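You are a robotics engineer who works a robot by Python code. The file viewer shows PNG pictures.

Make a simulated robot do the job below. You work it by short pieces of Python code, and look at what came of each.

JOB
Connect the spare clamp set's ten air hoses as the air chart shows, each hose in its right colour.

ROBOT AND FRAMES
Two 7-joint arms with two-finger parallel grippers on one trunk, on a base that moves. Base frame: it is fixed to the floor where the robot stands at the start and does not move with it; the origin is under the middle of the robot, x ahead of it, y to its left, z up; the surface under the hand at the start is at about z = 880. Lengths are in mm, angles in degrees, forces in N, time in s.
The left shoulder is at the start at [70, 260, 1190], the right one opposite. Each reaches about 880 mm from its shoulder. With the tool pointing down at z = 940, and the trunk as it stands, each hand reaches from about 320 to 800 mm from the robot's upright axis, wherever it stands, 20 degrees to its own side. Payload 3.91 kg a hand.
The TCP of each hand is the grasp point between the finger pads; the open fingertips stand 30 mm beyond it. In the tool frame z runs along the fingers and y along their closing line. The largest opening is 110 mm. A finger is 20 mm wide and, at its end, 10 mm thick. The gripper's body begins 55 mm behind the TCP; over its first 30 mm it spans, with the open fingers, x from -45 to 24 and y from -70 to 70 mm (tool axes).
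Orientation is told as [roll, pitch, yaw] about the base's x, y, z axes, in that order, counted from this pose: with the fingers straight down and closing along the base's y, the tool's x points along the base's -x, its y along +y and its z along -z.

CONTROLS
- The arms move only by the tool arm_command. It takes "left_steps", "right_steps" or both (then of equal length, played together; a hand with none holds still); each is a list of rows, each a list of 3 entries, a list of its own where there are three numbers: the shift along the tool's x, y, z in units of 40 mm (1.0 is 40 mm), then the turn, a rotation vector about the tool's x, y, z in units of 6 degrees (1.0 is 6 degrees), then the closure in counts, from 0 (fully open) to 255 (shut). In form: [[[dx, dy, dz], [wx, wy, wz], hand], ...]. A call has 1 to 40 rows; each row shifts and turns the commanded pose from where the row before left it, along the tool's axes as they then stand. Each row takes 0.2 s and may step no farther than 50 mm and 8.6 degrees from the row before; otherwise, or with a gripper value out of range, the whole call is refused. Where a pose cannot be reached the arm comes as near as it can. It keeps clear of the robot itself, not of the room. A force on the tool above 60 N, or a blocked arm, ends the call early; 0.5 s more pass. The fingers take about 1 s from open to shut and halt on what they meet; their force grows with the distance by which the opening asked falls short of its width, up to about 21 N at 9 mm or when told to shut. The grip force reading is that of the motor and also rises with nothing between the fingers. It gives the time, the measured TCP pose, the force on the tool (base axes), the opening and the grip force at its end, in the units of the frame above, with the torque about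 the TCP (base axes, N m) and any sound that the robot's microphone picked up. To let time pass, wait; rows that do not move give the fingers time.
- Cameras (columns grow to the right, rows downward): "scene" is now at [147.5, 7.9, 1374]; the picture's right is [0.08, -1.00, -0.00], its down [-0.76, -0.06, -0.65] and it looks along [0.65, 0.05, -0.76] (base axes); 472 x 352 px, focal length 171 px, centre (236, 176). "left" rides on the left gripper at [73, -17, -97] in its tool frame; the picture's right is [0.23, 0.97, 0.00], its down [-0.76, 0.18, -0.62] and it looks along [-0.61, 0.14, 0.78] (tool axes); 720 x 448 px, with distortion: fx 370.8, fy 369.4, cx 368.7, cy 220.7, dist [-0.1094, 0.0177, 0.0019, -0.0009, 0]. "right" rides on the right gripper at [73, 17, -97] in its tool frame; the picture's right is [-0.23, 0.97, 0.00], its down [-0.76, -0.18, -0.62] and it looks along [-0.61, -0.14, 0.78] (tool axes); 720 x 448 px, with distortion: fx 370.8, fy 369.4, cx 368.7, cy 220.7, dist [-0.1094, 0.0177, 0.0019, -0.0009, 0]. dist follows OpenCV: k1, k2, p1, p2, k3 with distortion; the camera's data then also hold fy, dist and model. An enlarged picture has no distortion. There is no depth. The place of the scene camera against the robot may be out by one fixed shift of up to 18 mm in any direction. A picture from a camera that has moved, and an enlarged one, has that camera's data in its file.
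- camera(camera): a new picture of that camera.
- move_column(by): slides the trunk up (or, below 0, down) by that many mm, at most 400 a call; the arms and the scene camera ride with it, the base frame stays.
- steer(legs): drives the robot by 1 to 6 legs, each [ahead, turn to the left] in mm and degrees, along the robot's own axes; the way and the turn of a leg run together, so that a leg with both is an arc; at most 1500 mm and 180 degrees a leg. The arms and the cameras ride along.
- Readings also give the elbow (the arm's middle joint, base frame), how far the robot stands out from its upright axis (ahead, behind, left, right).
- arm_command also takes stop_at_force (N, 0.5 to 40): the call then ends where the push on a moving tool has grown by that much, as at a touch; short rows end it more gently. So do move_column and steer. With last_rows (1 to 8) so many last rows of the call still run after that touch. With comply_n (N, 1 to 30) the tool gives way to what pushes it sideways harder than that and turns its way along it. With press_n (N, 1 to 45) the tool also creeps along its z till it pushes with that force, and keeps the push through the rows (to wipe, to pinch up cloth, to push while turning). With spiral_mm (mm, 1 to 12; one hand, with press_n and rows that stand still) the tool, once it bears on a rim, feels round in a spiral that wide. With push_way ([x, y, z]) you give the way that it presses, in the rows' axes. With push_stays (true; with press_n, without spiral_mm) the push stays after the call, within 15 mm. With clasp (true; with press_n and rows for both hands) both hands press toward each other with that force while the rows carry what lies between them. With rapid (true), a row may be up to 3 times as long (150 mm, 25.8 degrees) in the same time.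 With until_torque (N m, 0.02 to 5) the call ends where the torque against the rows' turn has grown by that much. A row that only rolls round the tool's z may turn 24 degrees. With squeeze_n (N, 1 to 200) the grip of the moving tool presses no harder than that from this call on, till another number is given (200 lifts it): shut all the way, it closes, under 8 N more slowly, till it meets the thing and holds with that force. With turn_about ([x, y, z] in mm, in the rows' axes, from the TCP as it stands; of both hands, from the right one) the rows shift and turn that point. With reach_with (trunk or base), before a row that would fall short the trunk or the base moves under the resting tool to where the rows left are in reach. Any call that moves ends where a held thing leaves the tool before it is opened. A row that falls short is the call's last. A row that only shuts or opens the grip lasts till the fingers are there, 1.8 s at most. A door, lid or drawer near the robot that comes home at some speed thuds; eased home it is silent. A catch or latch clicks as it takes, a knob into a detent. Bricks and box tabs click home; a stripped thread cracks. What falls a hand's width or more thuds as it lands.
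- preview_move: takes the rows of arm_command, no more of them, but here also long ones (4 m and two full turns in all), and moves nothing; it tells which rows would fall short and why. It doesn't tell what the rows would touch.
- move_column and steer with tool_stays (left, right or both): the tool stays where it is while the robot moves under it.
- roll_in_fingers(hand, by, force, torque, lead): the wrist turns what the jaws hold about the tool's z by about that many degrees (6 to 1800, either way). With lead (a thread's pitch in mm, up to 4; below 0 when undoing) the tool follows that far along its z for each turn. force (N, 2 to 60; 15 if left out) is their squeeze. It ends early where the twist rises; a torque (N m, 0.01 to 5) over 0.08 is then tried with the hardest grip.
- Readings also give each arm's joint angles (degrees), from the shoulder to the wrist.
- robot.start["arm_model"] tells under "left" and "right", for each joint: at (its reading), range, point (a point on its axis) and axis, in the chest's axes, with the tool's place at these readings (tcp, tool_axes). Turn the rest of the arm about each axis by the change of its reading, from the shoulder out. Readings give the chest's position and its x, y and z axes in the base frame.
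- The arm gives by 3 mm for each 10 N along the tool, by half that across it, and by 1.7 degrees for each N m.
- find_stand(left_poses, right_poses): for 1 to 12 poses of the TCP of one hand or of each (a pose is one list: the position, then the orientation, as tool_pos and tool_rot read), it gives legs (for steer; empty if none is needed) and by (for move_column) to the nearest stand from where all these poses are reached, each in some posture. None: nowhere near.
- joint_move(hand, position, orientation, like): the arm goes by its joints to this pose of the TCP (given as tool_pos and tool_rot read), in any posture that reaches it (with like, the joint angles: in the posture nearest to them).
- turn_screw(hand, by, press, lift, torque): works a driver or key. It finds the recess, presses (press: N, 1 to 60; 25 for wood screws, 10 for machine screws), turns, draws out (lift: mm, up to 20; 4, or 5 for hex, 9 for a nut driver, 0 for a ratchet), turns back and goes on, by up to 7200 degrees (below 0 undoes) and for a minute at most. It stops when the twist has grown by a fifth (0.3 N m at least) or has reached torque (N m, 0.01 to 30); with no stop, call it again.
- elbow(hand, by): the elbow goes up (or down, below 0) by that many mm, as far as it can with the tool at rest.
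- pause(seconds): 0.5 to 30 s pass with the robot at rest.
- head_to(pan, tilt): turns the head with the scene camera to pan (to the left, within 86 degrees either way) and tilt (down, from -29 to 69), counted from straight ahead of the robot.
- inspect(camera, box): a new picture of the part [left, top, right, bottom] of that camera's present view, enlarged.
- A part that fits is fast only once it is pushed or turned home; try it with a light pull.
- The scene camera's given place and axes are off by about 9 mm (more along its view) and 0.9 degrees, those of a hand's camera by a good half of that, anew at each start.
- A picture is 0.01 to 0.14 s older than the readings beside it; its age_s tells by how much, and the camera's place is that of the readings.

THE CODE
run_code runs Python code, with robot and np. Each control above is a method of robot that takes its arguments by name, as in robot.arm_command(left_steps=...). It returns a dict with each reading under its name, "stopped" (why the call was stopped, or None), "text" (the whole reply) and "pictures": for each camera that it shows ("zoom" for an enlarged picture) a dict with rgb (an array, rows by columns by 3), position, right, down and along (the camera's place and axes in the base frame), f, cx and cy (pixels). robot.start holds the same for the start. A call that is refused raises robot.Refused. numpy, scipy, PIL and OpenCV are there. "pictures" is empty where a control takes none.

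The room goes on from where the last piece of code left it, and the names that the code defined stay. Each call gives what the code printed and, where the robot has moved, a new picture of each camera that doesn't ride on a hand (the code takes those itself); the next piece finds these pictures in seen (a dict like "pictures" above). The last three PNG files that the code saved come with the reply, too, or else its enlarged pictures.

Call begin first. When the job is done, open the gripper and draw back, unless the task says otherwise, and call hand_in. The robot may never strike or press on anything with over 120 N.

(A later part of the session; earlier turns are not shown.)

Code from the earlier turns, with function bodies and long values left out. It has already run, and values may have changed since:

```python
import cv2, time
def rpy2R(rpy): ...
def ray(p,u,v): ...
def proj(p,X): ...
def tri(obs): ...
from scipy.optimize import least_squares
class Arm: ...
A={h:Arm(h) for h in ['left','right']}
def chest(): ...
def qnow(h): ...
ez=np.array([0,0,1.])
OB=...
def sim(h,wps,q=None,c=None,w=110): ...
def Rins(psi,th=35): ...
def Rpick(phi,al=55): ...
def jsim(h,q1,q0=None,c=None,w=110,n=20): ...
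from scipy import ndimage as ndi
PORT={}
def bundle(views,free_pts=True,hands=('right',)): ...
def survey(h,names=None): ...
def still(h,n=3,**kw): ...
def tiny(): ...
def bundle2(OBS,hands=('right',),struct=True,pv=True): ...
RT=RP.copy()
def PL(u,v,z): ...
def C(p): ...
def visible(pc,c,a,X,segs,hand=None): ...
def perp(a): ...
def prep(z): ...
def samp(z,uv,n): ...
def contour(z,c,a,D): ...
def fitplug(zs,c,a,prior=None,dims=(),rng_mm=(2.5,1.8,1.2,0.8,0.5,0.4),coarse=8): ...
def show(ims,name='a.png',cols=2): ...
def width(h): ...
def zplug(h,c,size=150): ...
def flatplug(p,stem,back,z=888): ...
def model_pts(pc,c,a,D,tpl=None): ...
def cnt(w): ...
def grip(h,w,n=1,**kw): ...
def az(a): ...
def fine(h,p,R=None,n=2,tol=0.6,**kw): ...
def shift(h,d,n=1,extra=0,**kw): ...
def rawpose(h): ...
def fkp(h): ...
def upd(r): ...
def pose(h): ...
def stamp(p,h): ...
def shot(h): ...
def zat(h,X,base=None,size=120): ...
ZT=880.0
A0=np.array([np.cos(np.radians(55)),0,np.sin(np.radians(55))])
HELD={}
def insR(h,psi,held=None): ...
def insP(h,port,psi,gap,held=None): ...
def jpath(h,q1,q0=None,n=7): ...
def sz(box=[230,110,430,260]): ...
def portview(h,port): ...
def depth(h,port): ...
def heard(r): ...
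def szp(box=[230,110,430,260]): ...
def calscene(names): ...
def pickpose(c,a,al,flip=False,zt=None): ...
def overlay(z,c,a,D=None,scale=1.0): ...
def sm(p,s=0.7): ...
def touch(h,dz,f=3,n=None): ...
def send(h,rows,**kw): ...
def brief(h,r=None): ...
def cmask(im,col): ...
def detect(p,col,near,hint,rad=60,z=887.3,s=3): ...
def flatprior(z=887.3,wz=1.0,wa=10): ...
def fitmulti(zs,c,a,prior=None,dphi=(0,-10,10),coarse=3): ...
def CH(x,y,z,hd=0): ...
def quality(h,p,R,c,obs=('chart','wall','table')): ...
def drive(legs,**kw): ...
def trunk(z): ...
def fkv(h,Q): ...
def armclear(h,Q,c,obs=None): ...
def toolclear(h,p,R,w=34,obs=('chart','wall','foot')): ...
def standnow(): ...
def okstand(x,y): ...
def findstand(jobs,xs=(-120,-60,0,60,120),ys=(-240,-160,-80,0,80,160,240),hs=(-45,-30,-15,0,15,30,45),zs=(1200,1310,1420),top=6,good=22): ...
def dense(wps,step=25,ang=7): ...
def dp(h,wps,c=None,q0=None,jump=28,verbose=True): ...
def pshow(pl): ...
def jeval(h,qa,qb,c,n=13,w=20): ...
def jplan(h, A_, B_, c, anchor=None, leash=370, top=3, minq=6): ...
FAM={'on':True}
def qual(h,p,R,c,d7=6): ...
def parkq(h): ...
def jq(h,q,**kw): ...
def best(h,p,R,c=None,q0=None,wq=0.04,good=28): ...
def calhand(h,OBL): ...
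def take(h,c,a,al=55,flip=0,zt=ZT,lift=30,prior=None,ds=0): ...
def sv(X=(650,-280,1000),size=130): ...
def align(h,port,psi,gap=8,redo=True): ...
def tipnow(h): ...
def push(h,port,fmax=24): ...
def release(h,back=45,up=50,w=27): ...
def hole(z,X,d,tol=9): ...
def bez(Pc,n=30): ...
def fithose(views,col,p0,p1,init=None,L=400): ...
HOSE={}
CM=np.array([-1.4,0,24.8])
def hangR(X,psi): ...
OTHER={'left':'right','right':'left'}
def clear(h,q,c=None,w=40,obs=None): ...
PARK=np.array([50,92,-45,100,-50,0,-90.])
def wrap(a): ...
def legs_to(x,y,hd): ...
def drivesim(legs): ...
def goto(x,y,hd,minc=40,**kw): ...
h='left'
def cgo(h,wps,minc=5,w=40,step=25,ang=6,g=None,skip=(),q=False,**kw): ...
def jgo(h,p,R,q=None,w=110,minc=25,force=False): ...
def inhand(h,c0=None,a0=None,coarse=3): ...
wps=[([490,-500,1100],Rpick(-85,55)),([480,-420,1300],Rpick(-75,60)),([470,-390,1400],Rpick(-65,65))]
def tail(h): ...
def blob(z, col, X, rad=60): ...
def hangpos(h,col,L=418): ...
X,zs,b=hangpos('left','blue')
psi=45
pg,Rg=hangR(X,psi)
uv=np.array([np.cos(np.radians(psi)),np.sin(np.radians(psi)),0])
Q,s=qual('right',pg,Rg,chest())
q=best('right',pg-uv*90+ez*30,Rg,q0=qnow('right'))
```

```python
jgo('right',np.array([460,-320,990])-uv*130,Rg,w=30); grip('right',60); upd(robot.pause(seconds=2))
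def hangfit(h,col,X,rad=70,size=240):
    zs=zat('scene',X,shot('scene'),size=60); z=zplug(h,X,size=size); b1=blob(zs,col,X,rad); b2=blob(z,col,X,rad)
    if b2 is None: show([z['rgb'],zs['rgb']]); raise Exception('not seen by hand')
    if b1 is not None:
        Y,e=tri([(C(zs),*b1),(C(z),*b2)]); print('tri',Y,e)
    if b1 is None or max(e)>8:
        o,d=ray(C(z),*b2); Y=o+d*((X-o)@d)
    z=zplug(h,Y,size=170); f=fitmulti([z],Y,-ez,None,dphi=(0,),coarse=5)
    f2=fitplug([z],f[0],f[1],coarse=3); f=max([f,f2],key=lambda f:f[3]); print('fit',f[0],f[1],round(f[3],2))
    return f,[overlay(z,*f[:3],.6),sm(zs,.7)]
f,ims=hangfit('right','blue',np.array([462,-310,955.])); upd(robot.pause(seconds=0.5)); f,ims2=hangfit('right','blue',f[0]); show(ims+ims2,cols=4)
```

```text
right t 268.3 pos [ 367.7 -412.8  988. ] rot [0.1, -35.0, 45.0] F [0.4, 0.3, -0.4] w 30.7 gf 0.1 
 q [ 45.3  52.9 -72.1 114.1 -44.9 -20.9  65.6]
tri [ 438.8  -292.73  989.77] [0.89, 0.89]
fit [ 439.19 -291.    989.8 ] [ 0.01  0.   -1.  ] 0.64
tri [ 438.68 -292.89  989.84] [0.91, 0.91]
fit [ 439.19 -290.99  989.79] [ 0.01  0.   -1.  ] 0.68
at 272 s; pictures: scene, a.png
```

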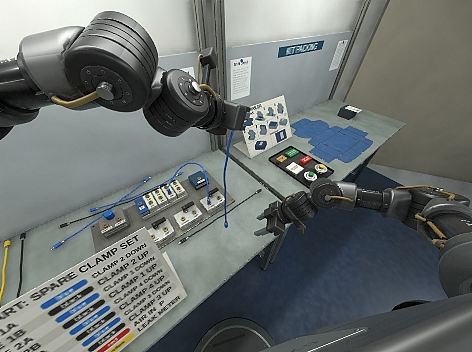

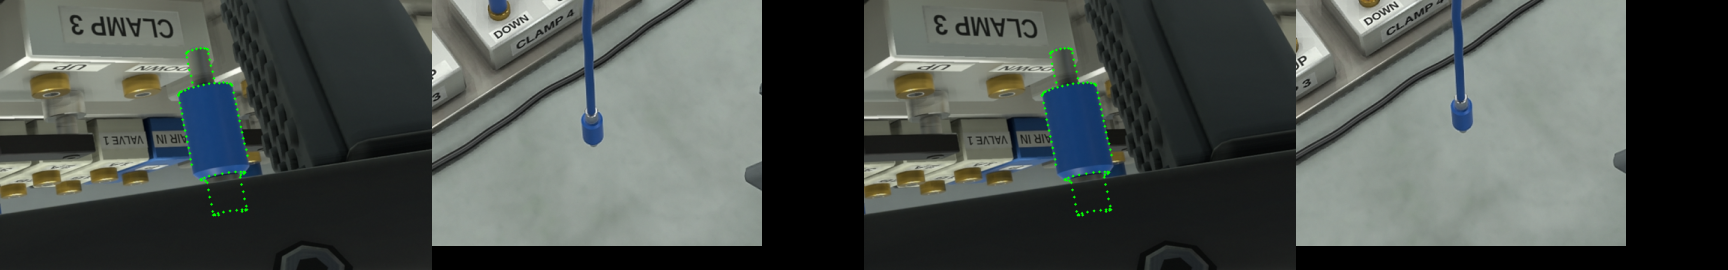

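```python
def hanggrab(h,c,psi,col):
    u=np.array([np.cos(np.radians(psi)),np.sin(np.radians(psi)),0]); a=-ez
    for back in (45,0):
        p,R=hangR(c,psi); cgo(h,[(p-u*back,R)],g=cnt(44),step=15,w=44,q=True); still(h,2)
        z=zplug(h,c,size=190); f=max([fitplug([z],c,a,coarse=co,prior=lambda c,a:a[:2]*5) for co in (3,7)],key=lambda f:f[3]); print(' fit',f[0],f[1],round(f[3],2))
        if f[3]<0.5: show([overlay(z,*f[:3])]); raise Exception('poor fit')
        c,a=f[:2]
    p,R=hangR(c,psi); d=p-pose(h)[0]
    if np.linalg.norm(d)>0.8: shift(h,d,extra=1)
    grip(h,0,n=2); brief(h)
    if not 12<width(h)<15.5: raise Exception('odd width')
    return [overlay(z,*f[:3],.6),inhand(h,CM,A0)]
ims=hanggrab('right',f[0],45,'blue'); show(ims)
```

```text
fit [ 439.87 -291.77  989.51] [-0.04 -0.02 -1.  ] 0.74
 fit [ 439.91 -291.36  988.65] [ 0. -0. -1.] 0.86
right t 277.4 pos [ 428.3 -302.9 1008. ] rot [-0.3, -35.1, 44.9] F [1.2, -0.1, -0.4] w 13.5 gf 20.7 
inhand c [-2.44 -0.38 25.42] angle 54.4 ay 0.002 good [0.88, 0.85, 0.87]
at 277 s; pictures: scene, a.png
```

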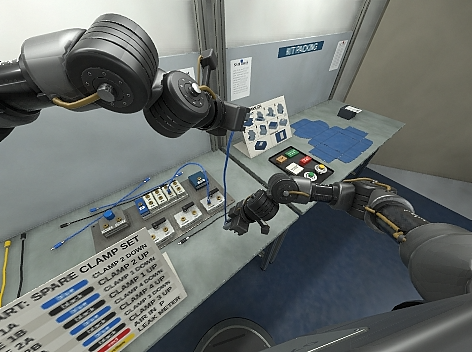

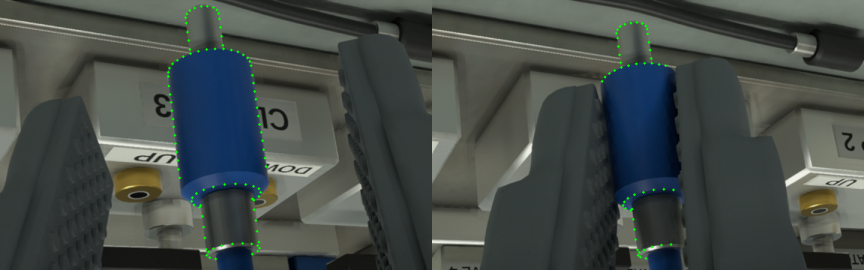

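```python
def tailat(h,p,R): ct,at=HELD[h]; return np.array(p)+R@(ct-at*22)
def leash(h,wps,anchor=None):
    anchor=tail(OTHER[h]) if anchor is None else anchor
    d=[np.linalg.norm(tailat(h,p,R)-anchor) for p,R in dense([pose(h)]+wps)]; return round(min(d)),round(max(d))
pl_,Rl=insP('left','4A',-45,8); print(pl_)
wL=[([520,-290,1300],rpy2R([0,40,140])),([610,-200,1250],rpy2R([0,10,200])),([680,-150,1210],rpy2R([0,-20,265]))]
wL2=[(pl_+[0,0,150],Rl),(pl_,Rl)]
print(leash('left',wL)); pshow(dp('left',[pose('left')]+wL+wL2,q0=qnow('left'))); print(sim('left',wL,w=15)); print(sim('left',wL+wL2,w=15))
for psi in (20,35,50):
    pr,Rr=insP('right','C3D',psi,8); wR=[([500,-240,1050],Rr),(pr+[0,0,50],Rr),(pr,Rr)]; print(psi,sim('right',wR,w=15))
```

```text
[ 741.75 -181.9  1000.93]
(278, 382)
cost 49 min q 18.1 n 42 [103.   8. -80. 110. -56. -36. -44.] [  82.   11. -123.   56.  -24.   -3.  115.]
(0.2, array([ 95.67,  16.21, -91.63,  57.52, -76.31,  16.23,  56.3 ]), {'chart': (184, 'tool'), 'foot': (334, 'tool'), 'wall': (231, 'tool'), 'table': (310, 'tool'), 'dev': (250, 'tool'), 'arm': (142, 'tool'), 'hose': (168, 'tool')})
(0.2, array([ 69.4 ,  14.9 , -87.73,  52.64, -38.89, -15.62,  88.19]), {'chart': (69, 'upper'), 'foot': (162, 'tool'), 'wall': (205, 'tool'), 'table': (102, 'tool'), 'dev': (42, 'tool'), 'arm': (142, 'tool'), 'hose': (-2, 'tool')})
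20 (0.0, array([ 57.59,   2.87, -81.41,  75.34, -43.53, -44.5 ,  93.69]), {'chart': (64, 'tool'), 'foot': (120, 'tool'), 'wall': (393, 'tool'), 'table': (87, 'tool'), 'dev': (27, 'tool'), 'arm': (84, 'wrist'), 'hose': (84, 'tool')})
35 (0.0, array([ 57.69,   4.96, -78.91,  73.12, -44.37, -32.91,  77.95]), {'chart': (77, 'tool'), 'foot': (122, 'tool'), 'wall': (387, 'tool'), 'table': (87, 'tool'), 'dev': (27, 'tool'), 'arm': (91, 'wrist'), 'hose': (66, 'tool')})
50 (0.0, array([ 59.81,   4.92, -78.71,  67.12, -47.26, -19.5 ,  64.1 ]), {'chart': (92, 'tool'), 'foot': (126, 'tool'), 'wall': (370, 'tool'), 'table': (87, 'tool'), 'dev': (27, 'tool'), 'arm': (85, 'wrist'), 'hose': (54, 'tool')})
at 277 s; pictures: none, as the robot has not moved
```

```python
upd(robot.head_to(pan=10,tilt=50)); ims=[]
cgo('left',wL[:2],w=15,step=20); ims.append(sv((580,-220,1080),170))
pr,Rr=insP('right','C3D',35,8); wR=[([500,-240,1050],Rr),(pr+[0,0,50],Rr)]
print(leash('right',wR[:1])); cgo('right',wR[:1],w=15,step=20)
print(leash('left',wL[2:])); cgo('left',wL[2:],w=15,step=20)
print(leash('right',wR[1:])); cgo('right',wR[1:],w=15,step=20); ims.append(sv((620,-200,1050),150))
ims+=align('right','C3D',35); show(ims,cols=2)
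```

```text
left t 283.5 pos [ 608.  -199.7 1251.9] rot [-0.1, 9.7, -160.0] F [-0.6, -1.1, -0.3] w 13.6 gf 20.9 
(207, 290)
right t 285.4 pos [ 499.3 -239.2 1050.2] rot [0.1, -35.2, 35.4] F [-0.4, 1.5, -0.3] w 13.5 gf 21.2 
(207, 236)
left t 289.0 pos [ 681.7 -149.1 1210.2] rot [0.2, -20.1, -95.0] F [-0.3, 0.2, 0.0] w 13.6 gf 20.7 
(194, 238)
right t 290.9 pos [ 577.8 -167.9 1036.6] rot [-0.4, -36.2, 35.1] F [-0.9, 0.6, -0.5] w 13.5 gf 21.1 
right t 293.4 pos [ 576.8 -166.6  986.6] rot [0.5, -35.3, 34.8] F [-1.5, 0.5, -0.7] w 13.5 gf 21.0 
inhand c [-2.08 -0.19 24.6 ] angle 52.6 ay 0.006 good [0.75, 0.75, 0.75]
hole True port corr [ 0.1  -1.27 -0.71] tip-port [-2.36  1.74 10.03] axis [-0.04 -0.01 -1.  ]
at 293 s; pictures: scene, a.png
```

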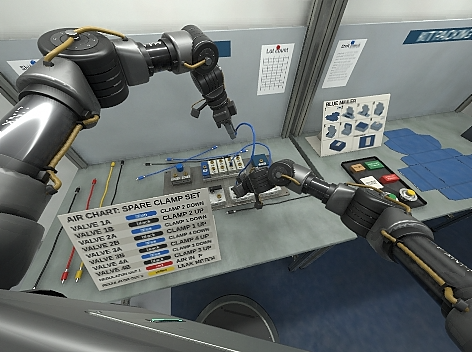

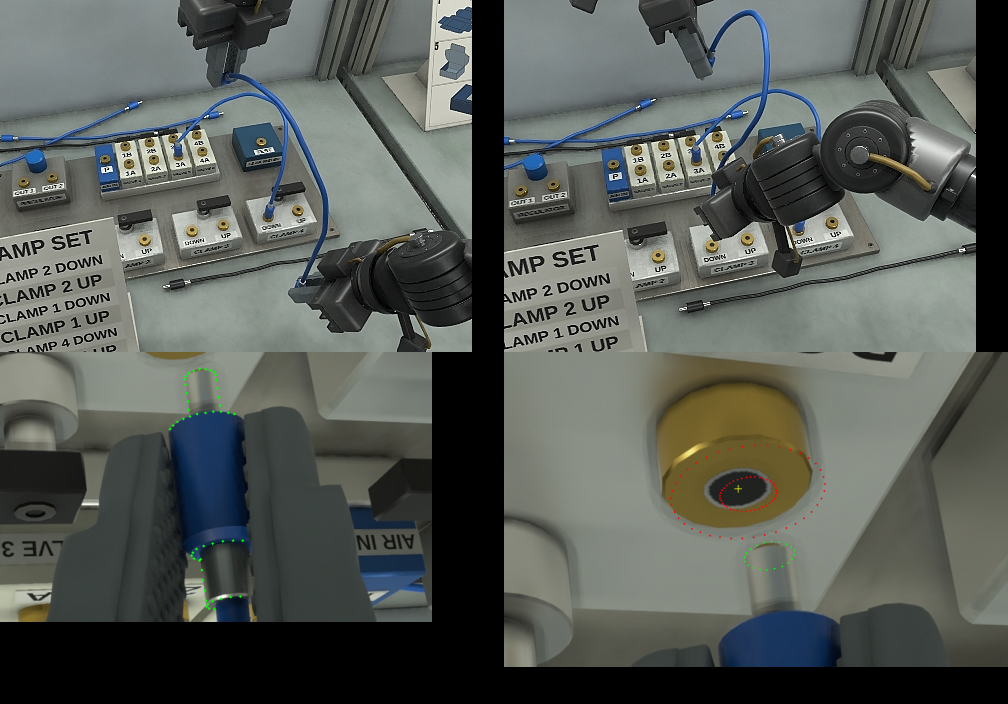

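```python
ok=push('right','C3D'); print(ok)
z,im2,tip=portview('right','C3D'); ims=[sm(z,.6)]
if ok:
    release('right'); ims.append(sv((640,-200,1050),130))
show(ims)
```

```text
entered -7.4 [3.5, 0.6, -1.9]
   ['heard: snap']
snap True [  1.5  -0.2 -13.5] [1.3, -1.5, 9.4]
pull [2.2, 1.1, -5.7] depth -12.2
True
right t 311.7 pos [ 548.5 -190.5 1067.9] rot [0.4, -35.4, 34.7] F [-0.4, -0.7, 0.5] w 27.6 gf 0.0
at 312 s; pictures: scene, a.png
```

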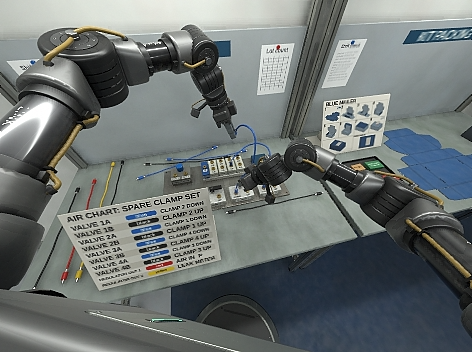

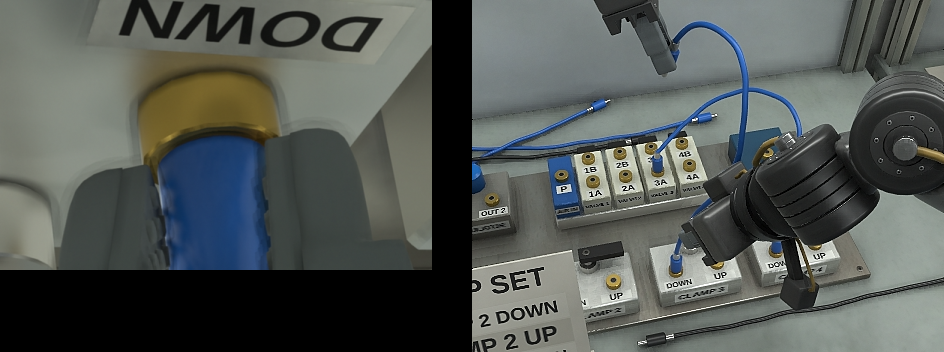

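```python
cgo('right',[([450,-300,1130],None),([400,-430,1170],Rins(35,20))],w=30)
h='left'; pl_,Rl=insP(h,'4A',-45,8); u=np.array([np.cos(np.radians(-45)),np.sin(np.radians(-45)),0])
w2=[(pl_-u*30+[-10,0,150],Rl),(pl_-u*20+[-8,0,45],Rl)]; print(leash(h,w2,PORT['C3D']+ez*34),sim(h,w2+[(pl_,Rl)],w=15))
cgo(h,w2,w=15,step=15); ims=[sv((700,-190,1020),110)]
ims+=align(h,'4A',-45); ims.append(sv((700,-190,1020),110)); show(ims)
```

```text
right t 315.0 pos [ 400.5 -428.7 1171.6] rot [-0.4, -20.1, 35.0] F [-0.3, -0.6, 0.2] w 27.6 gf 0.2 
(165, 258) (0.0, array([ 73.65,  15.27, -96.86,  55.13, -36.67, -12.27,  95.93]), {'chart': (83, 'upper'), 'foot': (162, 'tool'), 'wall': (205, 'tool'), 'table': (102, 'tool'), 'dev': (42, 'tool'), 'arm': (312, 'tool'), 'hose': (-2, 'tool')})
left t 319.0 pos [ 719.4 -166.4 1043.5] rot [-0.1, -35.2, -44.9] F [0.2, 0.2, 0.6] w 13.6 gf 20.7 
left t 321.4 pos [ 742.6 -181.5 1001.3] rot [-0.2, -35.2, -44.9] F [0.3, 0.4, -0.6] w 13.6 gf 20.8 
  near {'hose': (-1, 'tool')}
inhand c [-5.78 -0.19 24.98] angle 51.1 ay -0.001 good [0.79, 0.77, 0.79]
hole True port corr [0.15 0.1  0.09] tip-port [0.23 1.22 8.15] axis [-0.05  0.04 -1.  ]
at 321 s; pictures: scene, a.png
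```

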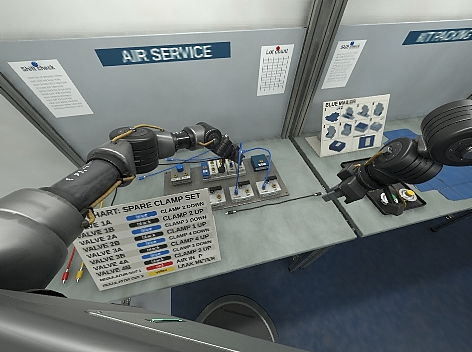

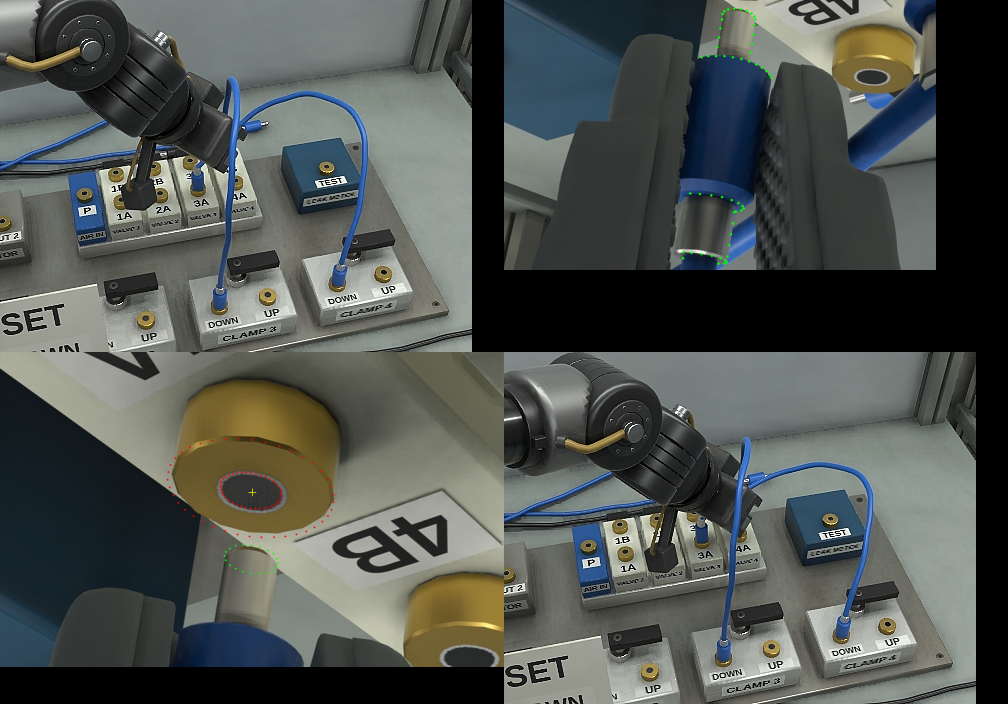

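```python
ims=align(h,'4A',-45); ok=push(h,'4A'); print(ok)
z,im2,tip=portview(h,'4A'); ims=[sm(z,.6)]
if ok:
    release(h,back=60,up=60); ims.append(sv((700,-190,1020),110))
show(ims)
```

```text
left t 322.2 pos [ 740.8 -179.9  999.6] rot [0.1, -38.6, -44.9] F [0.3, 0.3, 0.4] w 13.6 gf 20.7 
  near {'hose': (0, 'tool')}
inhand c [-5.41 -0.23 24.18] angle 53.2 ay 0.002 good [0.83, 0.84, 0.85]
hole True port corr [ 0.46  0.75 -0.22] tip-port [0.11 0.62 8.31] axis [ 0.02 -0.02 -1.  ]
entered -4.0 [2.5, 0.2, 2.3]
   ['heard: snap']
snap True [  1.   -2.  -10.9] [3.6, 1.1, 11.6]
pull [6.2, -2.8, -5.9] depth -12.3
True
left t 345.8 pos [ 704.5 -147.  1103.8] rot [0.1, -38.7, -45.0] F [0.2, 0.4, -0.1] w 27.5 gf 0.1
at 346 s; pictures: scene, a.png
```

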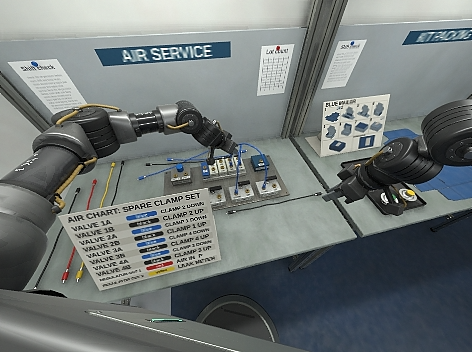

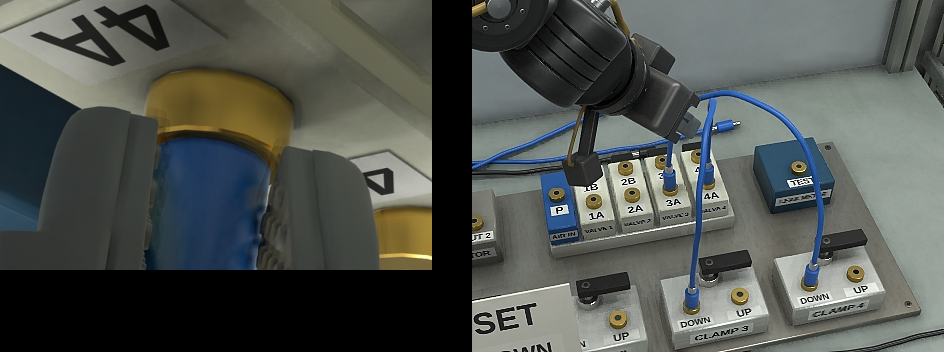

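```python
cgo('left',[([670,-110,1230],None)],w=30)
jgo('left',[690,-170,1290],Rpick(-60,35),w=30); grip('left',110); still('left',1)
PT=shot('left'); zs=zat('scene',np.array([690,-230,1010.]),shot('scene'),size=110)
def fithose(views,col,p0,p1,init=None,L=400):
    dts=[(C(v),ndi.distance_transform_edt(~cmask(np.asarray(v['rgb']),col)).astype('float32')) for v in views]
    def res(x):
        X=bez([p0]+list(x.reshape(-1,3))+[p1]); r=[]
        for pc,dt in dts:
            uv=proj(pc,X); d=ndi.map_coordinates(dt,[uv[:,1],uv[:,0]],order=1,mode='nearest'); r.append(d*np.linalg.norm(X-pc['position'],axis=1)/pc['f'])
        sg=np.linalg.norm(np.diff(X,axis=0),axis=1); r.append([(sg.sum()-L)*0.3]); r.append((sg-sg.mean())*0.3)
        return np.concatenate(r)
    d=p1-p0; n=np.cross(d,ez); n/=np.linalg.norm(n); out=[]
    for ang in (-70,-45,-22,0,22,45,70):
        up=(np.cos(np.radians(ang))*ez+np.sin(np.radians(ang))*n)*np.sqrt(max(L*L-d@d,0))*0.5
        x0=np.array([p0+d*0.0+up*.7,p0+d*.5+up*1.4,p0+d*1.0+up*.7]).ravel(); out.append(least_squares(res,x0,loss='soft_l1',f_scale=3,max_nfev=30,x_scale=10))
    s=min(out,key=lambda s:s.cost); X=bez([p0]+list(s.x.reshape(-1,3))+[p1]); return X,s.cost
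CONN={'3A':('C4D','blue'),'4A':('C3D','blue')}
def updhoses(views,keys=None):
    ims=[np.asarray(v['rgb']).copy() for v in views]
    for k in keys or CONN:
        o,col=CONN[k]; X,cst=fithose(views,col,PORT[k]+ez*34,PORT[o]+ez*34,L=520 if col=='yellow' else 400); HOSE[k]=X; print(k,round(cst),'apex',np.round(X[15]))
        for v,im in zip(views,ims):
            for u,w in proj(C(v),X): cv2.circle(im,(int(u),int(w)),1,(255,0,255),-1)
    return ims
show(updhoses([PT,zs]))
pk=pickpose(np.array([570,-565,887.3]),np.array([0.1,-1,0]),55,0,ZT)
for hd in (-60,-50,-40,-30):
    c=CH(0,-80,1412,hd); Q,s=qual('left',*pk,c)
    if len(Q): q=Q[s.argmax()]; print(hd,s.max().round(),np.round(q),clear('left',q,c))
```

```text
left t 347.4 pos [ 668.5 -110.4 1229.9] rot [0.3, -38.5, -45.1] F [-0.2, -0.7, -0.3] w 27.5 gf 0.0 
left t 351.4 pos [ 691.3 -169.4 1290.1] rot [0.2, 35.2, 120.1] F [0.5, -0.6, 0.3] w 27.5 gf 0.1 
 q [ 111.3   24.2 -111.2   84.5  -45.8    8.1  -65.6]
3A 6 apex [ 685. -243. 1122.]
4A 9 apex [ 670. -183. 1138.]
-60 17.0 [  47.   33.  -84.   61.   -0.   -8. -110.] {'chart': (28, 'upper'), 'foot': (238, 'fore'), 'wall': (380, 'upper'), 'table': (9, 'tool'), 'dev': (12, 'tool'), 'arm': (390, 'upper'), 'hose': (21, 'wrist')}
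-50 17.0 [  63.   14. -125.   44.   12.   -2.  -80.] {'chart': (66, 'upper'), 'foot': (263, 'fore'), 'wall': (387, 'tool'), 'table': (9, 'tool'), 'dev': (12, 'tool'), 'arm': (390, 'upper'), 'hose': (29, 'wrist')}
at 353 s; pictures: scene, a.png
```

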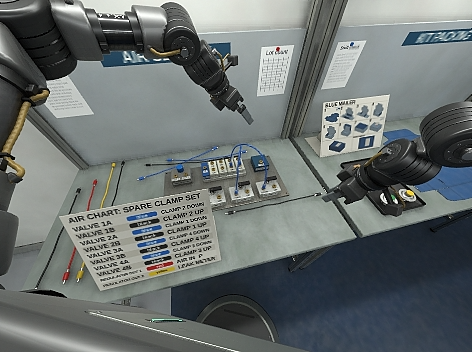

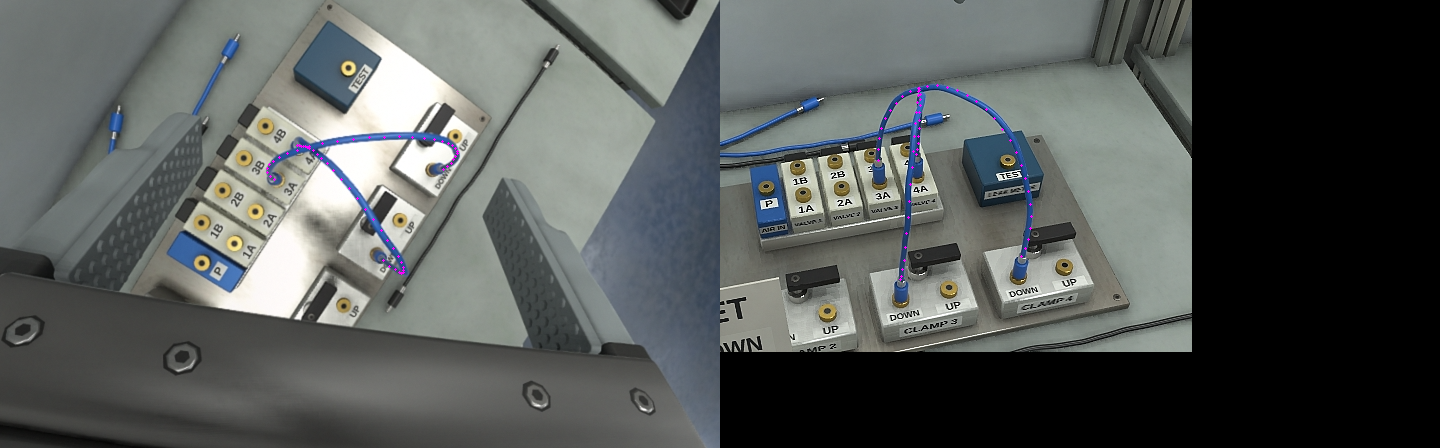

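```python
c,a=detect(PT,'black',[570,-565],-85); print(c,az(a)); pk=pickpose(c,a,55,0,ZT); cK,aK=c,a
FAM['on']=False
for hd in (-17,0,15):
    c=CH(0,-80,1412,hd); Q,s=qual('right',*pk,c); 
    print(hd,[(np.round(q).astype(int).tolist(),round(x)) for q,x in zip(Q[::3],s[::3])])
    print('  hover',qual('right',pk[0]+ez*100,pk[1],c)[1].max(initial=-1))
FAM['on']=True
o=findstand([('left',[pk]),('left',[(pk[0]+ez*100,pk[1])])],hs=(-75,-60,-45,-30),top=6,good=30)
```

```text
Traceback (most recent call last):
  File "code77", line 2, in <module>
    c,a=detect(PT,'black',[570,-565],-85); print(c,az(a)); pk=pickpose(c,a,55,0,ZT); cK,aK=c,a
        ~~~~~~^^^^^^^^^^^^^^^^^^^^^^^^^^^
  File "code38", line 21, in detect
    if not out: raise Exception('plug not found')
                ^^^^^^^^^^^^^^^^^^^^^^^^^^^^^^^^^
Exception: plug not found
at 353 s; pictures: none, as the robot has not moved
```

```python
def findflat(h,col,near,hint,size=160,rad=45):
    X=np.array([near[0],near[1],887.3]); z=zplug(h,X,size=size)
    try: c,a=detect(z,col,near,hint,rad=rad)
    except Exception as e: show([z['rgb']]); raise
    f=fitmulti([z],c,a,flatprior(wz=3),coarse=3); print('plug',f[0],round(az(f[1]),1),round(f[3],2)); return f[0],f[1],overlay(z,*f[:3],.6)
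cK,aK,im=findflat('left','black',[570,-565],-85); pk=pickpose(cK,aK,55,0,ZT)
FAM['on']=False
for hd in (-17,0,15):
    c=CH(0,-80,1412,hd); Q,s=qual('right',*pk,c); 
    print(hd,[(np.round(q).astype(int).tolist(),round(x)) for q,x in zip(Q[::3],s[::3])])
    print('  hover',qual('right',pk[0]+ez*100,pk[1],c)[1].max(initial=-1))
FAM['on']=True
o=findstand([('left',[pk]),('left',[(pk[0]+ez*100,pk[1])])],hs=(-75,-60,-45,-30),top=6,good=30); show([im])
```

```text
plug [ 596.67 -605.3   887.3 ] 20.9 0.26
-17 [([50, 23, -47, 18, -37, 21, -158], 14), ([49, 28, -63, 29, -26, 23, -140], 27), ([51, 30, -81, 34, -11, 26, -122], 32), ([55, 30, -100, 35, 4, 26, -104], 33), ([58, 28, -119, 32, 19, 25, -86], 28), ([58, 25, -136, 25, 32, 22, -68], 11), ([60, 10, 116, 18, 37, -45, 22], 16), ([58, 3, 100, 29, 26, -58, 40], 26), ([54, 0, 91, 34, 11, -63, 58], 23), ([50, 0, 83, 35, -4, -64, 76], 23), ([47, 2, 76, 32, -19, -61, 94], 25), ([44, 7, 64, 25, -32, -53, 112], 23)]
  hover 57.15002884412971
0 [([18, 36, 10, 48, -51, -3, -170], 2), ([17, 44, -13, 54, -37, 8, -152], 20), ([21, 51, -37, 57, -20, 15, -134], 38), ([31, 56, -66, 59, -2, 17, -116], 55), ([44, 57, -98, 58, 17, 15, -98], 49), ([56, 53, -129, 54, 34, 10, -80], 18), ([62, 24, 134, 42, 62, -50, -14], 13), ([59, 17, 116, 47, 55, -66, 4], 29), ([55, 12, 107, 52, 42, -75, 22], 35), ([52, 8, 103, 56, 26, -80, 40], 31), ([50, 6, 102, 59, 8, -82, 58], 29), ([47, 5, 101, 58, -11, -81, 76], 28), ([43, 6, 100, 56, -29, -79, 94], 29), ([39, 9, 95, 51, -44, -74, 112], 32), ([34, 13, 85, 46, -56, -64, 130], 28), ([28, 19, 66, 42, -62, -47, 148], 22), ([22, 26, 42, 42, -62, -27, 166], 6)]
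  hover 62.0
15 [([-5, 37, 39, 56, -56, -3, -170], 2), ([-12, 46, 19, 62, -39, 10, -152], 20), ([-15, 55, -1, 65, -19, 16, -134], 38), ([-11, 64, -26, 66, 3, 18, -116], 55), ([6, 70, -65, 65, 24, 15, -98], 55), ([34, 69, -114, 60, 44, 7, -80], 33), ([53, 40, 141, 46, 75, -57, -26], 6), ([49, 32, 122, 50, 69, -76, -8], 15), ([47, 26, 113, 56, 56, -85, 10], 28), ([45, 21, 111, 62, 39, -89, 28], 26), ([45, 19, 113, 65, 19, -91, 46], 24), ([44, 18, 117, 66, -3, -91, 64], 24), ([42, 18, 121, 65, -24, -91, 82], 24), ([39, 19, 122, 60, -44, -89, 100], 25), ([34, 21, 120, 54, -60, -84, 118], 24), ([27, 23, 110, 49, -72, -72, 136], 12), ([16, 25, 89, 46, -75, -50, 154], 9)]
  hover 53.15340067759959
1.6 (-120, -240, 1420, -75) [29.  5.]
at 353 s; pictures: a.png
```

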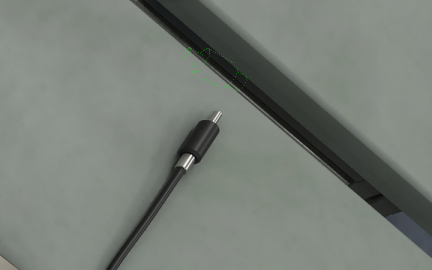

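```python
_cm=cmask
def cmask(im,col):
    if col!='black': return _cm(im,col)
    im=im.astype(float); mx=im.max(-1); ref=np.percentile(mx[mx>0],70) if (mx>0).any() else 100
    return (mx<0.66*ref)&(mx>0)&(mx-im.min(-1)<22)&(im[...,1]-(im[...,0]+im[...,2])/2<3.0)
cK,aK,im=findflat('left','black',[570,-565],-85,rad=35); pk=pickpose(cK,aK,55,0,ZT)
FAM['on']=False
for hd in (-17,0,15):
    c=CH(0,-80,1412,hd); Q,s=qual('right',*pk,c); 
    print(hd,[(np.round(q).astype(int).tolist(),round(x)) for q,x in zip(Q[::4],s[::4])],'hover',qual('right',pk[0]+ez*100,pk[1],c)[1].max(initial=-1))
FAM['on']=True
o=findstand([('left',[pk]),('left',[(pk[0]+ez*100,pk[1])])],hs=(-75,-60,-45,-30),top=6,good=30); show([im])
```

```text
plug [ 573.32 -562.31  887.36] -83.0 0.77
-17 [([51, -4, -70, 15, 10, -71, -74], 13), ([56, -17, 114, 15, -10, 54, 106], 6)] hover 25.869140625000014
0 [([38, -7, 20, 39, 70, -13, -170], 2), ([35, 4, -25, 35, 74, -52, -146], 10), ([35, 16, -56, 43, 64, -80, -122], 18), ([36, 24, -64, 54, 43, -90, -98], 18), ([37, 28, -62, 59, 16, -93, -74], 18), ([38, 29, -58, 60, -13, -93, -50], 18), ([42, 27, -58, 54, -40, -91, -26], 18), ([49, 24, -67, 44, -62, -82, -2], 18), ([60, 17, -99, 35, -74, -55, 22], 10), ([69, -14, 141, 58, -23, 24, 100], 6), ([61, -20, 112, 60, 6, 26, 124], 3), ([48, -19, 73, 54, 40, 19, 154], 4)] hover 7.724609374999986
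15 [([22, 7, 10, 60, 80, -37, -170], 2), ([23, 39, -58, 66, 65, -97, -110], 18), ([20, 43, -52, 73, 37, -97, -86], 18), ([17, 44, -42, 76, 5, -97, -62], 18), ([18, 42, -33, 74, -27, -97, -38], 18), ([22, 40, -30, 69, -56, -97, -14], 18), ([29, 39, -36, 60, -80, -93, 10], 4), ([65, -8, 130, 76, -5, 13, 118], 15), ([50, -14, 95, 74, 27, 10, 142], 9), ([33, -9, 56, 69, 56, -5, 166], 6)] hover 11.342823197855225
16.7 (0, -80, 1420, -45) [18. 41.]
16.7 (0, -80, 1310, -45) [18. 32.]
16.2 (0, -80, 1420, -60) [18. 53.]
16.2 (0, -80, 1310, -60) [18. 37.]
16.2 (-60, -160, 1310, -30) [18. 30.]
16.1 (60, -160, 1420, -30) [18. 33.]
at 353 s; pictures: a.png
```

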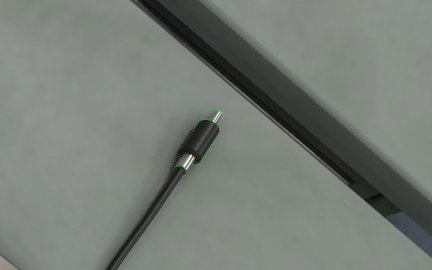

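```python
OB['lever']=(PL(-122,-55,940),RT,np.array([14,250,28.]))
OB['knob']=(PL(45,163,940),RT,np.array([16,16,38.]))
def park(h):
    p,R=pose(h)
    jq(h,PARK,w=width(h))
park('right'); goto(0,-80,-48)
h='left'; p,R=pk; jgo(h,p+[-20,0,270],R); grip(h,34); print(sim(h,[(p+[0,0,70],R),(p,R)],w=34))
cgo(h,[(p+[0,0,90],R)])
cB,aB,im=findflat(h,'black',cK,-83,rad=30); show([im,sv((560,-400,980),150)])
```

```text
right t 357.2 pos [ 307.5 -819.  1255.3] rot [3.0, 44.4, 173.4] F [0.0, 0.3, -0.7] w 27.6 gf 0.0 
 q [ 63.7  91.7 -58.3 100.  -50.6  -0.4 -90.4]
[[0.0, -31.0]] {}
base [-2.7, -83.2, -47.8] 
[   2.2   -80.3  1416.8   -47.74]
left t 360.8 pos [ 551.5 -544.4 1174.8] rot [-0.2, 54.8, 96.4] F [0.0, 0.0, 0.1] w 109.6 gf 0.0 
 q [  90.9   27.6 -110.3   87.7  -18.5  -19.   -73.9]
(0.2, array([  59.91,   11.25, -116.37,   39.9 ,    7.87,    0.26,  -86.92]), {'chart': (55, 'upper'), 'foot': (256, 'fore'), 'wall': (335, 'upper'), 'table': (9, 'tool'), 'dev': (10, 'tool'), 'lever': (48, 'wrist'), 'knob': (362, 'upper'), 'arm': (390, 'upper'), 'hose': (33, 'wrist')})
left t 364.1 pos [ 571.  -546.   995.5] rot [0.2, 55.0, 97.3] F [-0.1, -0.1, 0.6] w 34.7 gf 0.0 
plug [ 571.92 -561.59  887.31] -82.9 0.79
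at 364 s; pictures: scene, a.png
```

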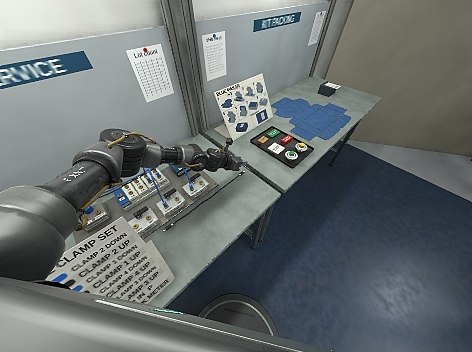

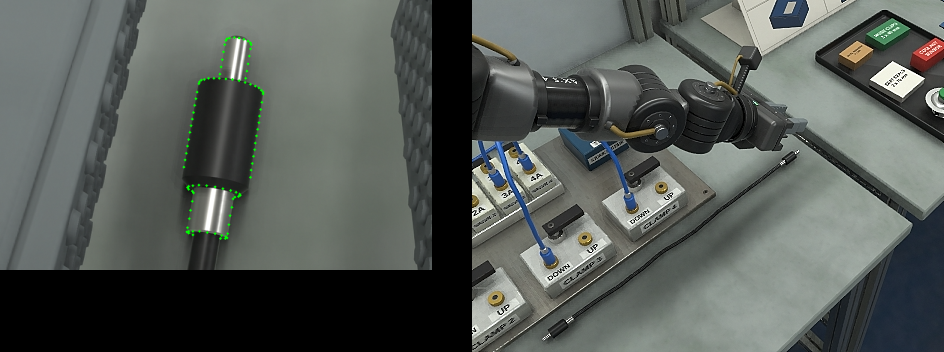

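```python
def pickflat(h,c,a,al=55):
    c=c.copy(); c[2]=887.3; p,R=pickpose(c,a,al,0,ZT)
    cgo(h,[(p+[0,0,25],R)],step=15,skip=('table','dev'),stop_at_force=8)
    z=zplug(h,c,size=190); f=fitmulti([z],c,a,flatprior(wz=2),coarse=5,dphi=(0,)); print(f[0],round(az(f[1]),1),round(f[3],2))
    if f[3]<0.5: show([overlay(z,*f[:3])]); raise Exception('poor fit')
    im=take(h,f[0],f[1],al); return [im,inhand(h)]
ims=pickflat(h,cB,aB)
cgo(h,[([530,-520,1080],Rpick(-83,55)),([485,-450,1200],Rpick(-78,58))],w=15,step=20)
drive([[0,22]],tool_stays='left')
cgo(h,[([470,-380,1390],Rpick(-65,65))],w=15,step=15)
drive([[0,8]],tool_stays='left'); brief(h); print(qnow(h),standnow())
upd(robot.head_to(pan=-15,tilt=45)); show(ims+[sv((470,-360,1120),230)],cols=3)
```

```text
left t 367.1 pos [ 569.4 -544.   930.6] rot [0.1, 54.9, 96.6] F [0.5, -0.3, 0.2] w 34.7 gf 0.1 
[ 571.51 -562.78  887.11] -83.1 0.8
 touch False [ 570.4 -544.8  905.5] plan z 905.7
left t 370.6 pos [ 570.3 -544.8  905.6] rot [-0.4, 55.2, 96.7] F [0.7, -0.1, 0.8] w 13.5 gf 21.1 
inhand c [-4.57 -0.25 25.88] angle 52.3 ay -0.01 good [0.8, 0.8, 0.78]
left t 375.4 pos [ 484.  -450.1 1201. ] rot [0.2, 57.8, 102.3] F [0.3, -0.2, 0.0] w 13.5 gf 21.0 
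base [1.4, -81.0, -25.7] 
left t 382.9 pos [ 469.  -380.9 1391. ] rot [-0.5, 64.8, 114.6] F [-0.5, -0.1, 0.0] w 13.5 gf 21.0 
base [3.7, -76.6, -17.9] 
left t 385.1 pos [ 469.6 -380.1 1390.9] rot [-0.5, 64.8, 114.6] F [-0.2, 0.1, -0.1] w 13.5 gf 20.7 
[110.9   5.6 -92.4 107.8 -45.3 -34.2 -39.9] [   2.2   -80.   1410.3   -17.72]
at 386 s; pictures: scene, a.png
```

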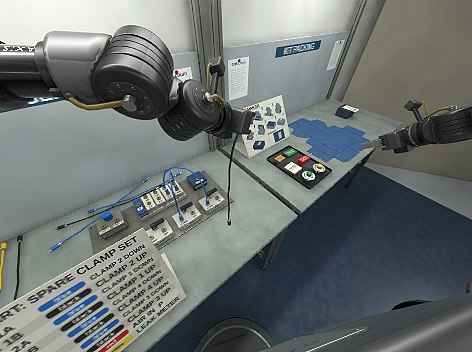

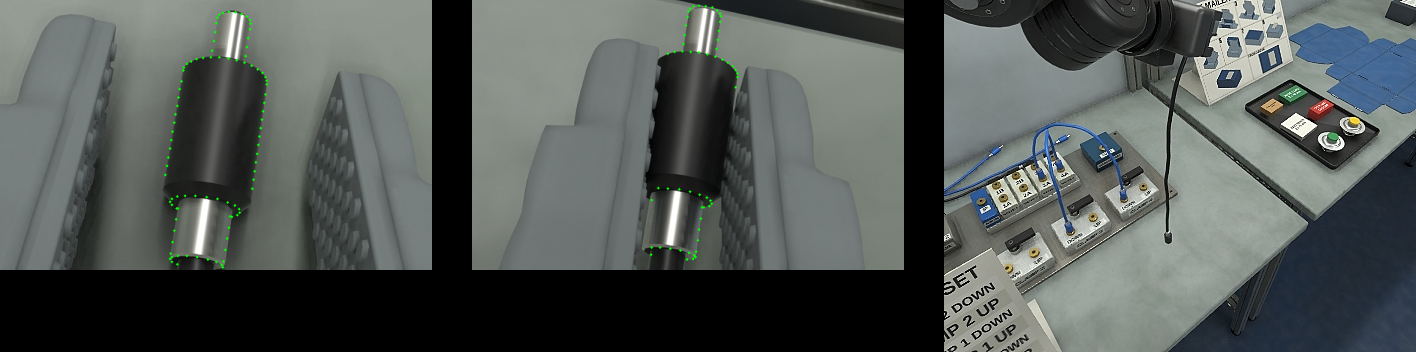

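```python
def hangpos(h,col,L=396):
    t=tail(h); p,R=pose(h); a=R@HELD[h][1]; ah=a*[1,1,0]/np.linalg.norm(a[:2]); g=t-ez*L-ah*72
    sc=shot('scene'); zs=zat('scene',g,sc,size=60); b=blob(zs,col,g,rad=70) if zs else None
    if b is None: print('no blob',g); return g,zs
    o,d=ray(C(zs),*b); X=o+d*(g[2]-o[2])/d[2]; print('guess',g,'seen',X); return X,zs
def uvec(psi): return np.array([np.cos(np.radians(psi)),np.sin(np.radians(psi)),0])
X,zs=hangpos('left','black'); psi=45; pg,Rg=hangR(X,psi)
jgo('right',pg-uvec(psi)*110+ez*20,Rg,w=30); grip('right',70); upd(robot.pause(seconds=1.5))
f,ims=hangfit('right','black',X,rad=40,size=200); show(ims)
```

```text
guess [ 438.21 -315.44  975.03] seen [ 443.39 -314.51  975.03]
right t 392.5 pos [ 355.4 -402.6 1013.1] rot [0.0, -35.2, 45.0] F [0.3, -0.3, -0.2] w 27.6 gf 0.0 
 q [ 39.6  51.7 -60.2 119.5 -54.5 -24.1  69.3]
fit [ 440.4  -309.81  974.41] [-0.04 -0.06 -1.  ] 0.79
at 395 s; pictures: scene, a.png
```

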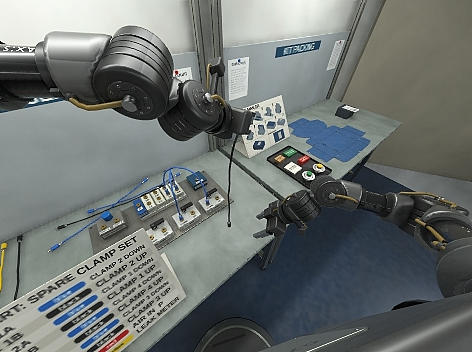

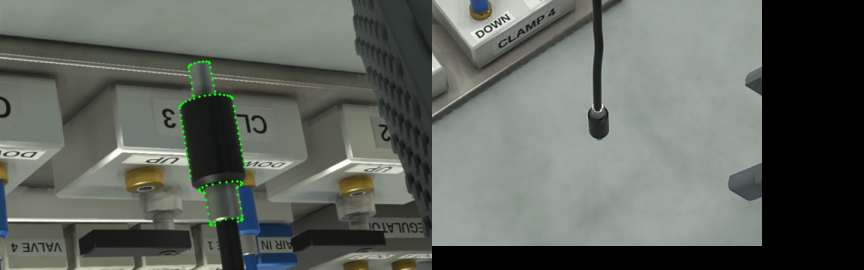

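```python
ims=hanggrab('right',f[0],45,'black'); show(ims)
def options(h,port,psis,stands):
    for st in stands:
        c=CH(*st); line=[]
        for psi in psis:
            p,R=insP(h,port,psi,-12); Q,s=qual(h,p,R,c); Q2,s2=qual(h,p+ez*110,R,c)
            if len(Q)==0: line.append(f'{psi}:--'); continue
            cl=clear(h,Q[s.argmax()],c,w=28); line.append(f"{psi}:q{s.max():.0f}/{s2.max(initial=-1):.0f} h{cl['hose'][0]} c{cl['chart'][0]} w{cl['wall'][0]}")
        print(np.round(st).astype(int).tolist(),' | '.join(line))
options('right','C3U',(10,20,30,40),[standnow()])
options('left','4B',(-130,-115,-100,-85,-70),[standnow(),(0,-80,1410,-35),(0,-80,1410,-50),(80,-110,1410,-20),(80,-110,1410,-35),(80,-110,1410,-50),(110,-120,1410,-60)])
```

```text
fit [ 440.3  -310.57  975.56] [-0.03 -0.04 -1.  ] 0.78
 fit [ 439.7  -311.03  975.07] [-0.03 -0.04 -1.  ] 0.83
right t 399.4 pos [ 428.6 -321.4  995.2] rot [0.3, -35.2, 44.9] F [-0.5, -0.4, 0.0] w 13.7 gf 21.1 
inhand c [-0.89 -0.18 24.32] angle 53.0 ay -0.003 good [0.81, 0.81, 0.83]
[2, -81, 1411, -18] 10:q29/28 h12 c119 w393 | 20:q31/32 h21 c129 w389 | 30:q32/34 h15 c137 w385 | 40:q33/35 h6 c146 w380
[2, -81, 1411, -18] -130:-- | -115:-- | -100:-- | -85:-- | -70:--
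[0, -80, 1410, -35] -130:-- | -115:-- | -100:-- | -85:q38/44 h-6 c107 w120 | -70:q52/43 h-11 c99 w134
[0, -80, 1410, -50] -130:-- | -115:q23/31 h15 c109 w71 | -100:q44/37 h3 c126 w101 | -85:q53/43 h-6 c121 w120 | -70:q58/50 h-11 c126 w134
[80, -110, 1410, -20] -130:-- | -115:-- | -100:q28/37 h3 c109 w101 | -85:q46/40 h-6 c111 w120 | -70:q51/45 h-11 c100 w134
[80, -110, 1410, -35] -130:q15/24 h29 c117 w44 | -115:q39/33 h15 c133 w71 | -100:q47/38 h3 c132 w101 | -85:q48/44 h-6 c134 w120 | -70:q54/42 h-11 c126 w134
[80, -110, 1410, -50] -130:q29/26 h29 c154 w43 | -115:q46/36 h15 c154 w71 | -100:q51/36 h3 c156 w102 | -85:q58/46 h-6 c149 w121 | -70:q51/40 h-11 c120 w134
[110, -120, 1410, -60] -130:q29/26 h29 c164 w43 | -115:q48/34 h15 c164 w71 | -100:q41/43 h3 c179 w102 | -85:q46/35 h-6 c180 w121 | -70:q23/28 h-11 c182 w134
at 399 s; pictures: scene, a.png
```

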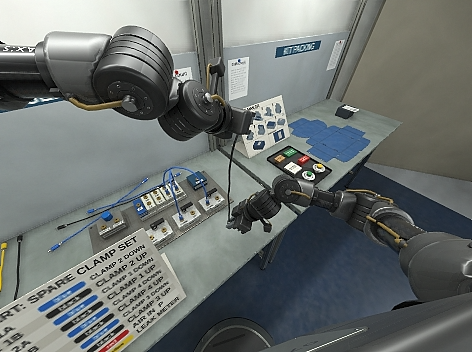

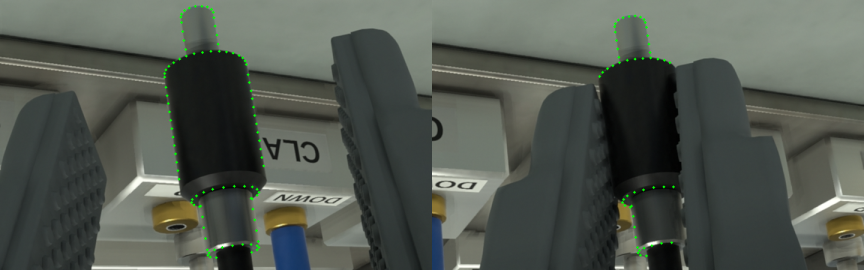

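```python
upd(robot.head_to(pan=10,tilt=50))
wL=[([510,-320,1300],rpy2R([0,40,140])),([570,-250,1270],rpy2R([0,10,200]))]; wL2=[([660,-190,1260],rpy2R([0,-15,245]))]
print(leash('left',wL),sim('left',wL+wL2,w=15))
cgo('left',wL,w=15,step=20)
pr,Rr=insP('right','C3U',22,8); wR=[([500,-260,1040],Rr)]; wR2=[(pr-uvec(22)*25+[0,0,45],Rr)]
print(leash('right',wR)); cgo('right',wR,w=15,step=20)
print(leash('left',wL2)); cgo('left',wL2,w=15,step=20)
print(leash('right',wR2)); cgo('right',wR2,w=15,step=15); ims=[sv((620,-200,1080),150)]
ims+=align('right','C3U',22); show(ims,cols=3)
```

```text
(288, 382) (0.0, array([ 104.58,    2.64, -105.5 ,   41.62,  -82.66,   33.43,   33.48]), {'chart': (210, 'tool'), 'foot': (383, 'tool'), 'wall': (254, 'tool'), 'table': (359, 'tool'), 'dev': (299, 'tool'), 'lever': (271, 'tool'), 'knob': (385, 'tool'), 'arm': (146, 'tool'), 'hose': (99, 'tool')})
left t 405.0 pos [ 570.6 -249.4 1270.2] rot [-0.1, 10.2, -159.9] F [-0.5, -0.1, 0.1] w 13.5 gf 21.0 
(219, 290)
right t 406.9 pos [ 499.4 -260.8 1039.8] rot [-0.6, -36.8, 22.2] F [0.0, 0.8, -0.6] w 13.7 gf 21.1 
(220, 259)
left t 409.3 pos [ 659.6 -188.2 1259.8] rot [-0.2, -14.8, -114.9] F [0.5, 0.6, -0.3] w 13.5 gf 21.1 
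(237, 258)
right t 411.1 pos [ 560.4 -225.  1029.9] rot [0.1, -37.0, 21.9] F [-0.9, 0.0, -0.6] w 13.7 gf 21.1 
right t 413.6 pos [ 582.8 -217.4  985.7] rot [0.1, -37.0, 21.9] F [-0.2, -0.3, -0.6] w 13.7 gf 20.8 
  near {'lever': (18, 'tool'), 'hose': (27, 'tool')}
inhand c [-0.86 -0.21 24.27] angle 53.7 ay 0.004 good [0.73, 0.71, 0.74]
hole True port corr [ 0.77 -1.93  0.43] tip-port [-1.16  1.81  8.54] axis [ 0.01  0.01 -1.  ]
at 414 s; pictures: scene, a.png
```

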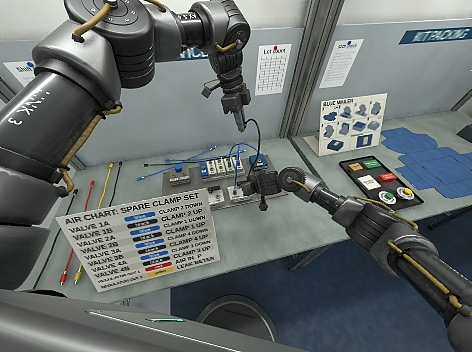

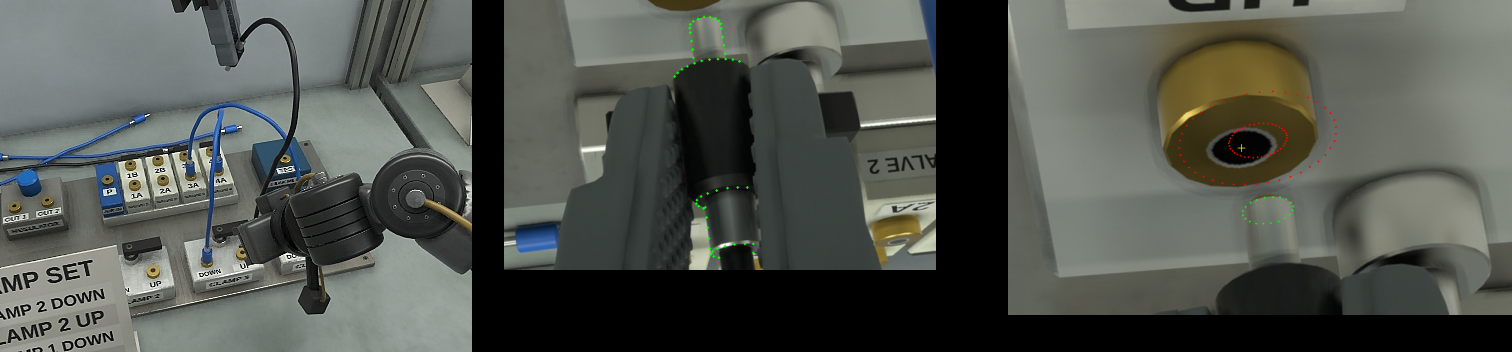

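```python
ok=push('right','C3U'); print(ok)
z,im2,tip=portview('right','C3U'); ims=[sm(z,.6)]
if ok:
    release('right',back=55,up=30); cgo('right',[([470,-290,1100],None),([400,-430,1170],Rins(35,20))],w=30); park('right'); ims.append(sv((660,-200,1080),140))
show(ims)
```

```text
entered -2.2 [-0.3, 0.8, -0.4]
ON RIM
False
at 418 s; pictures: scene, a.png
```

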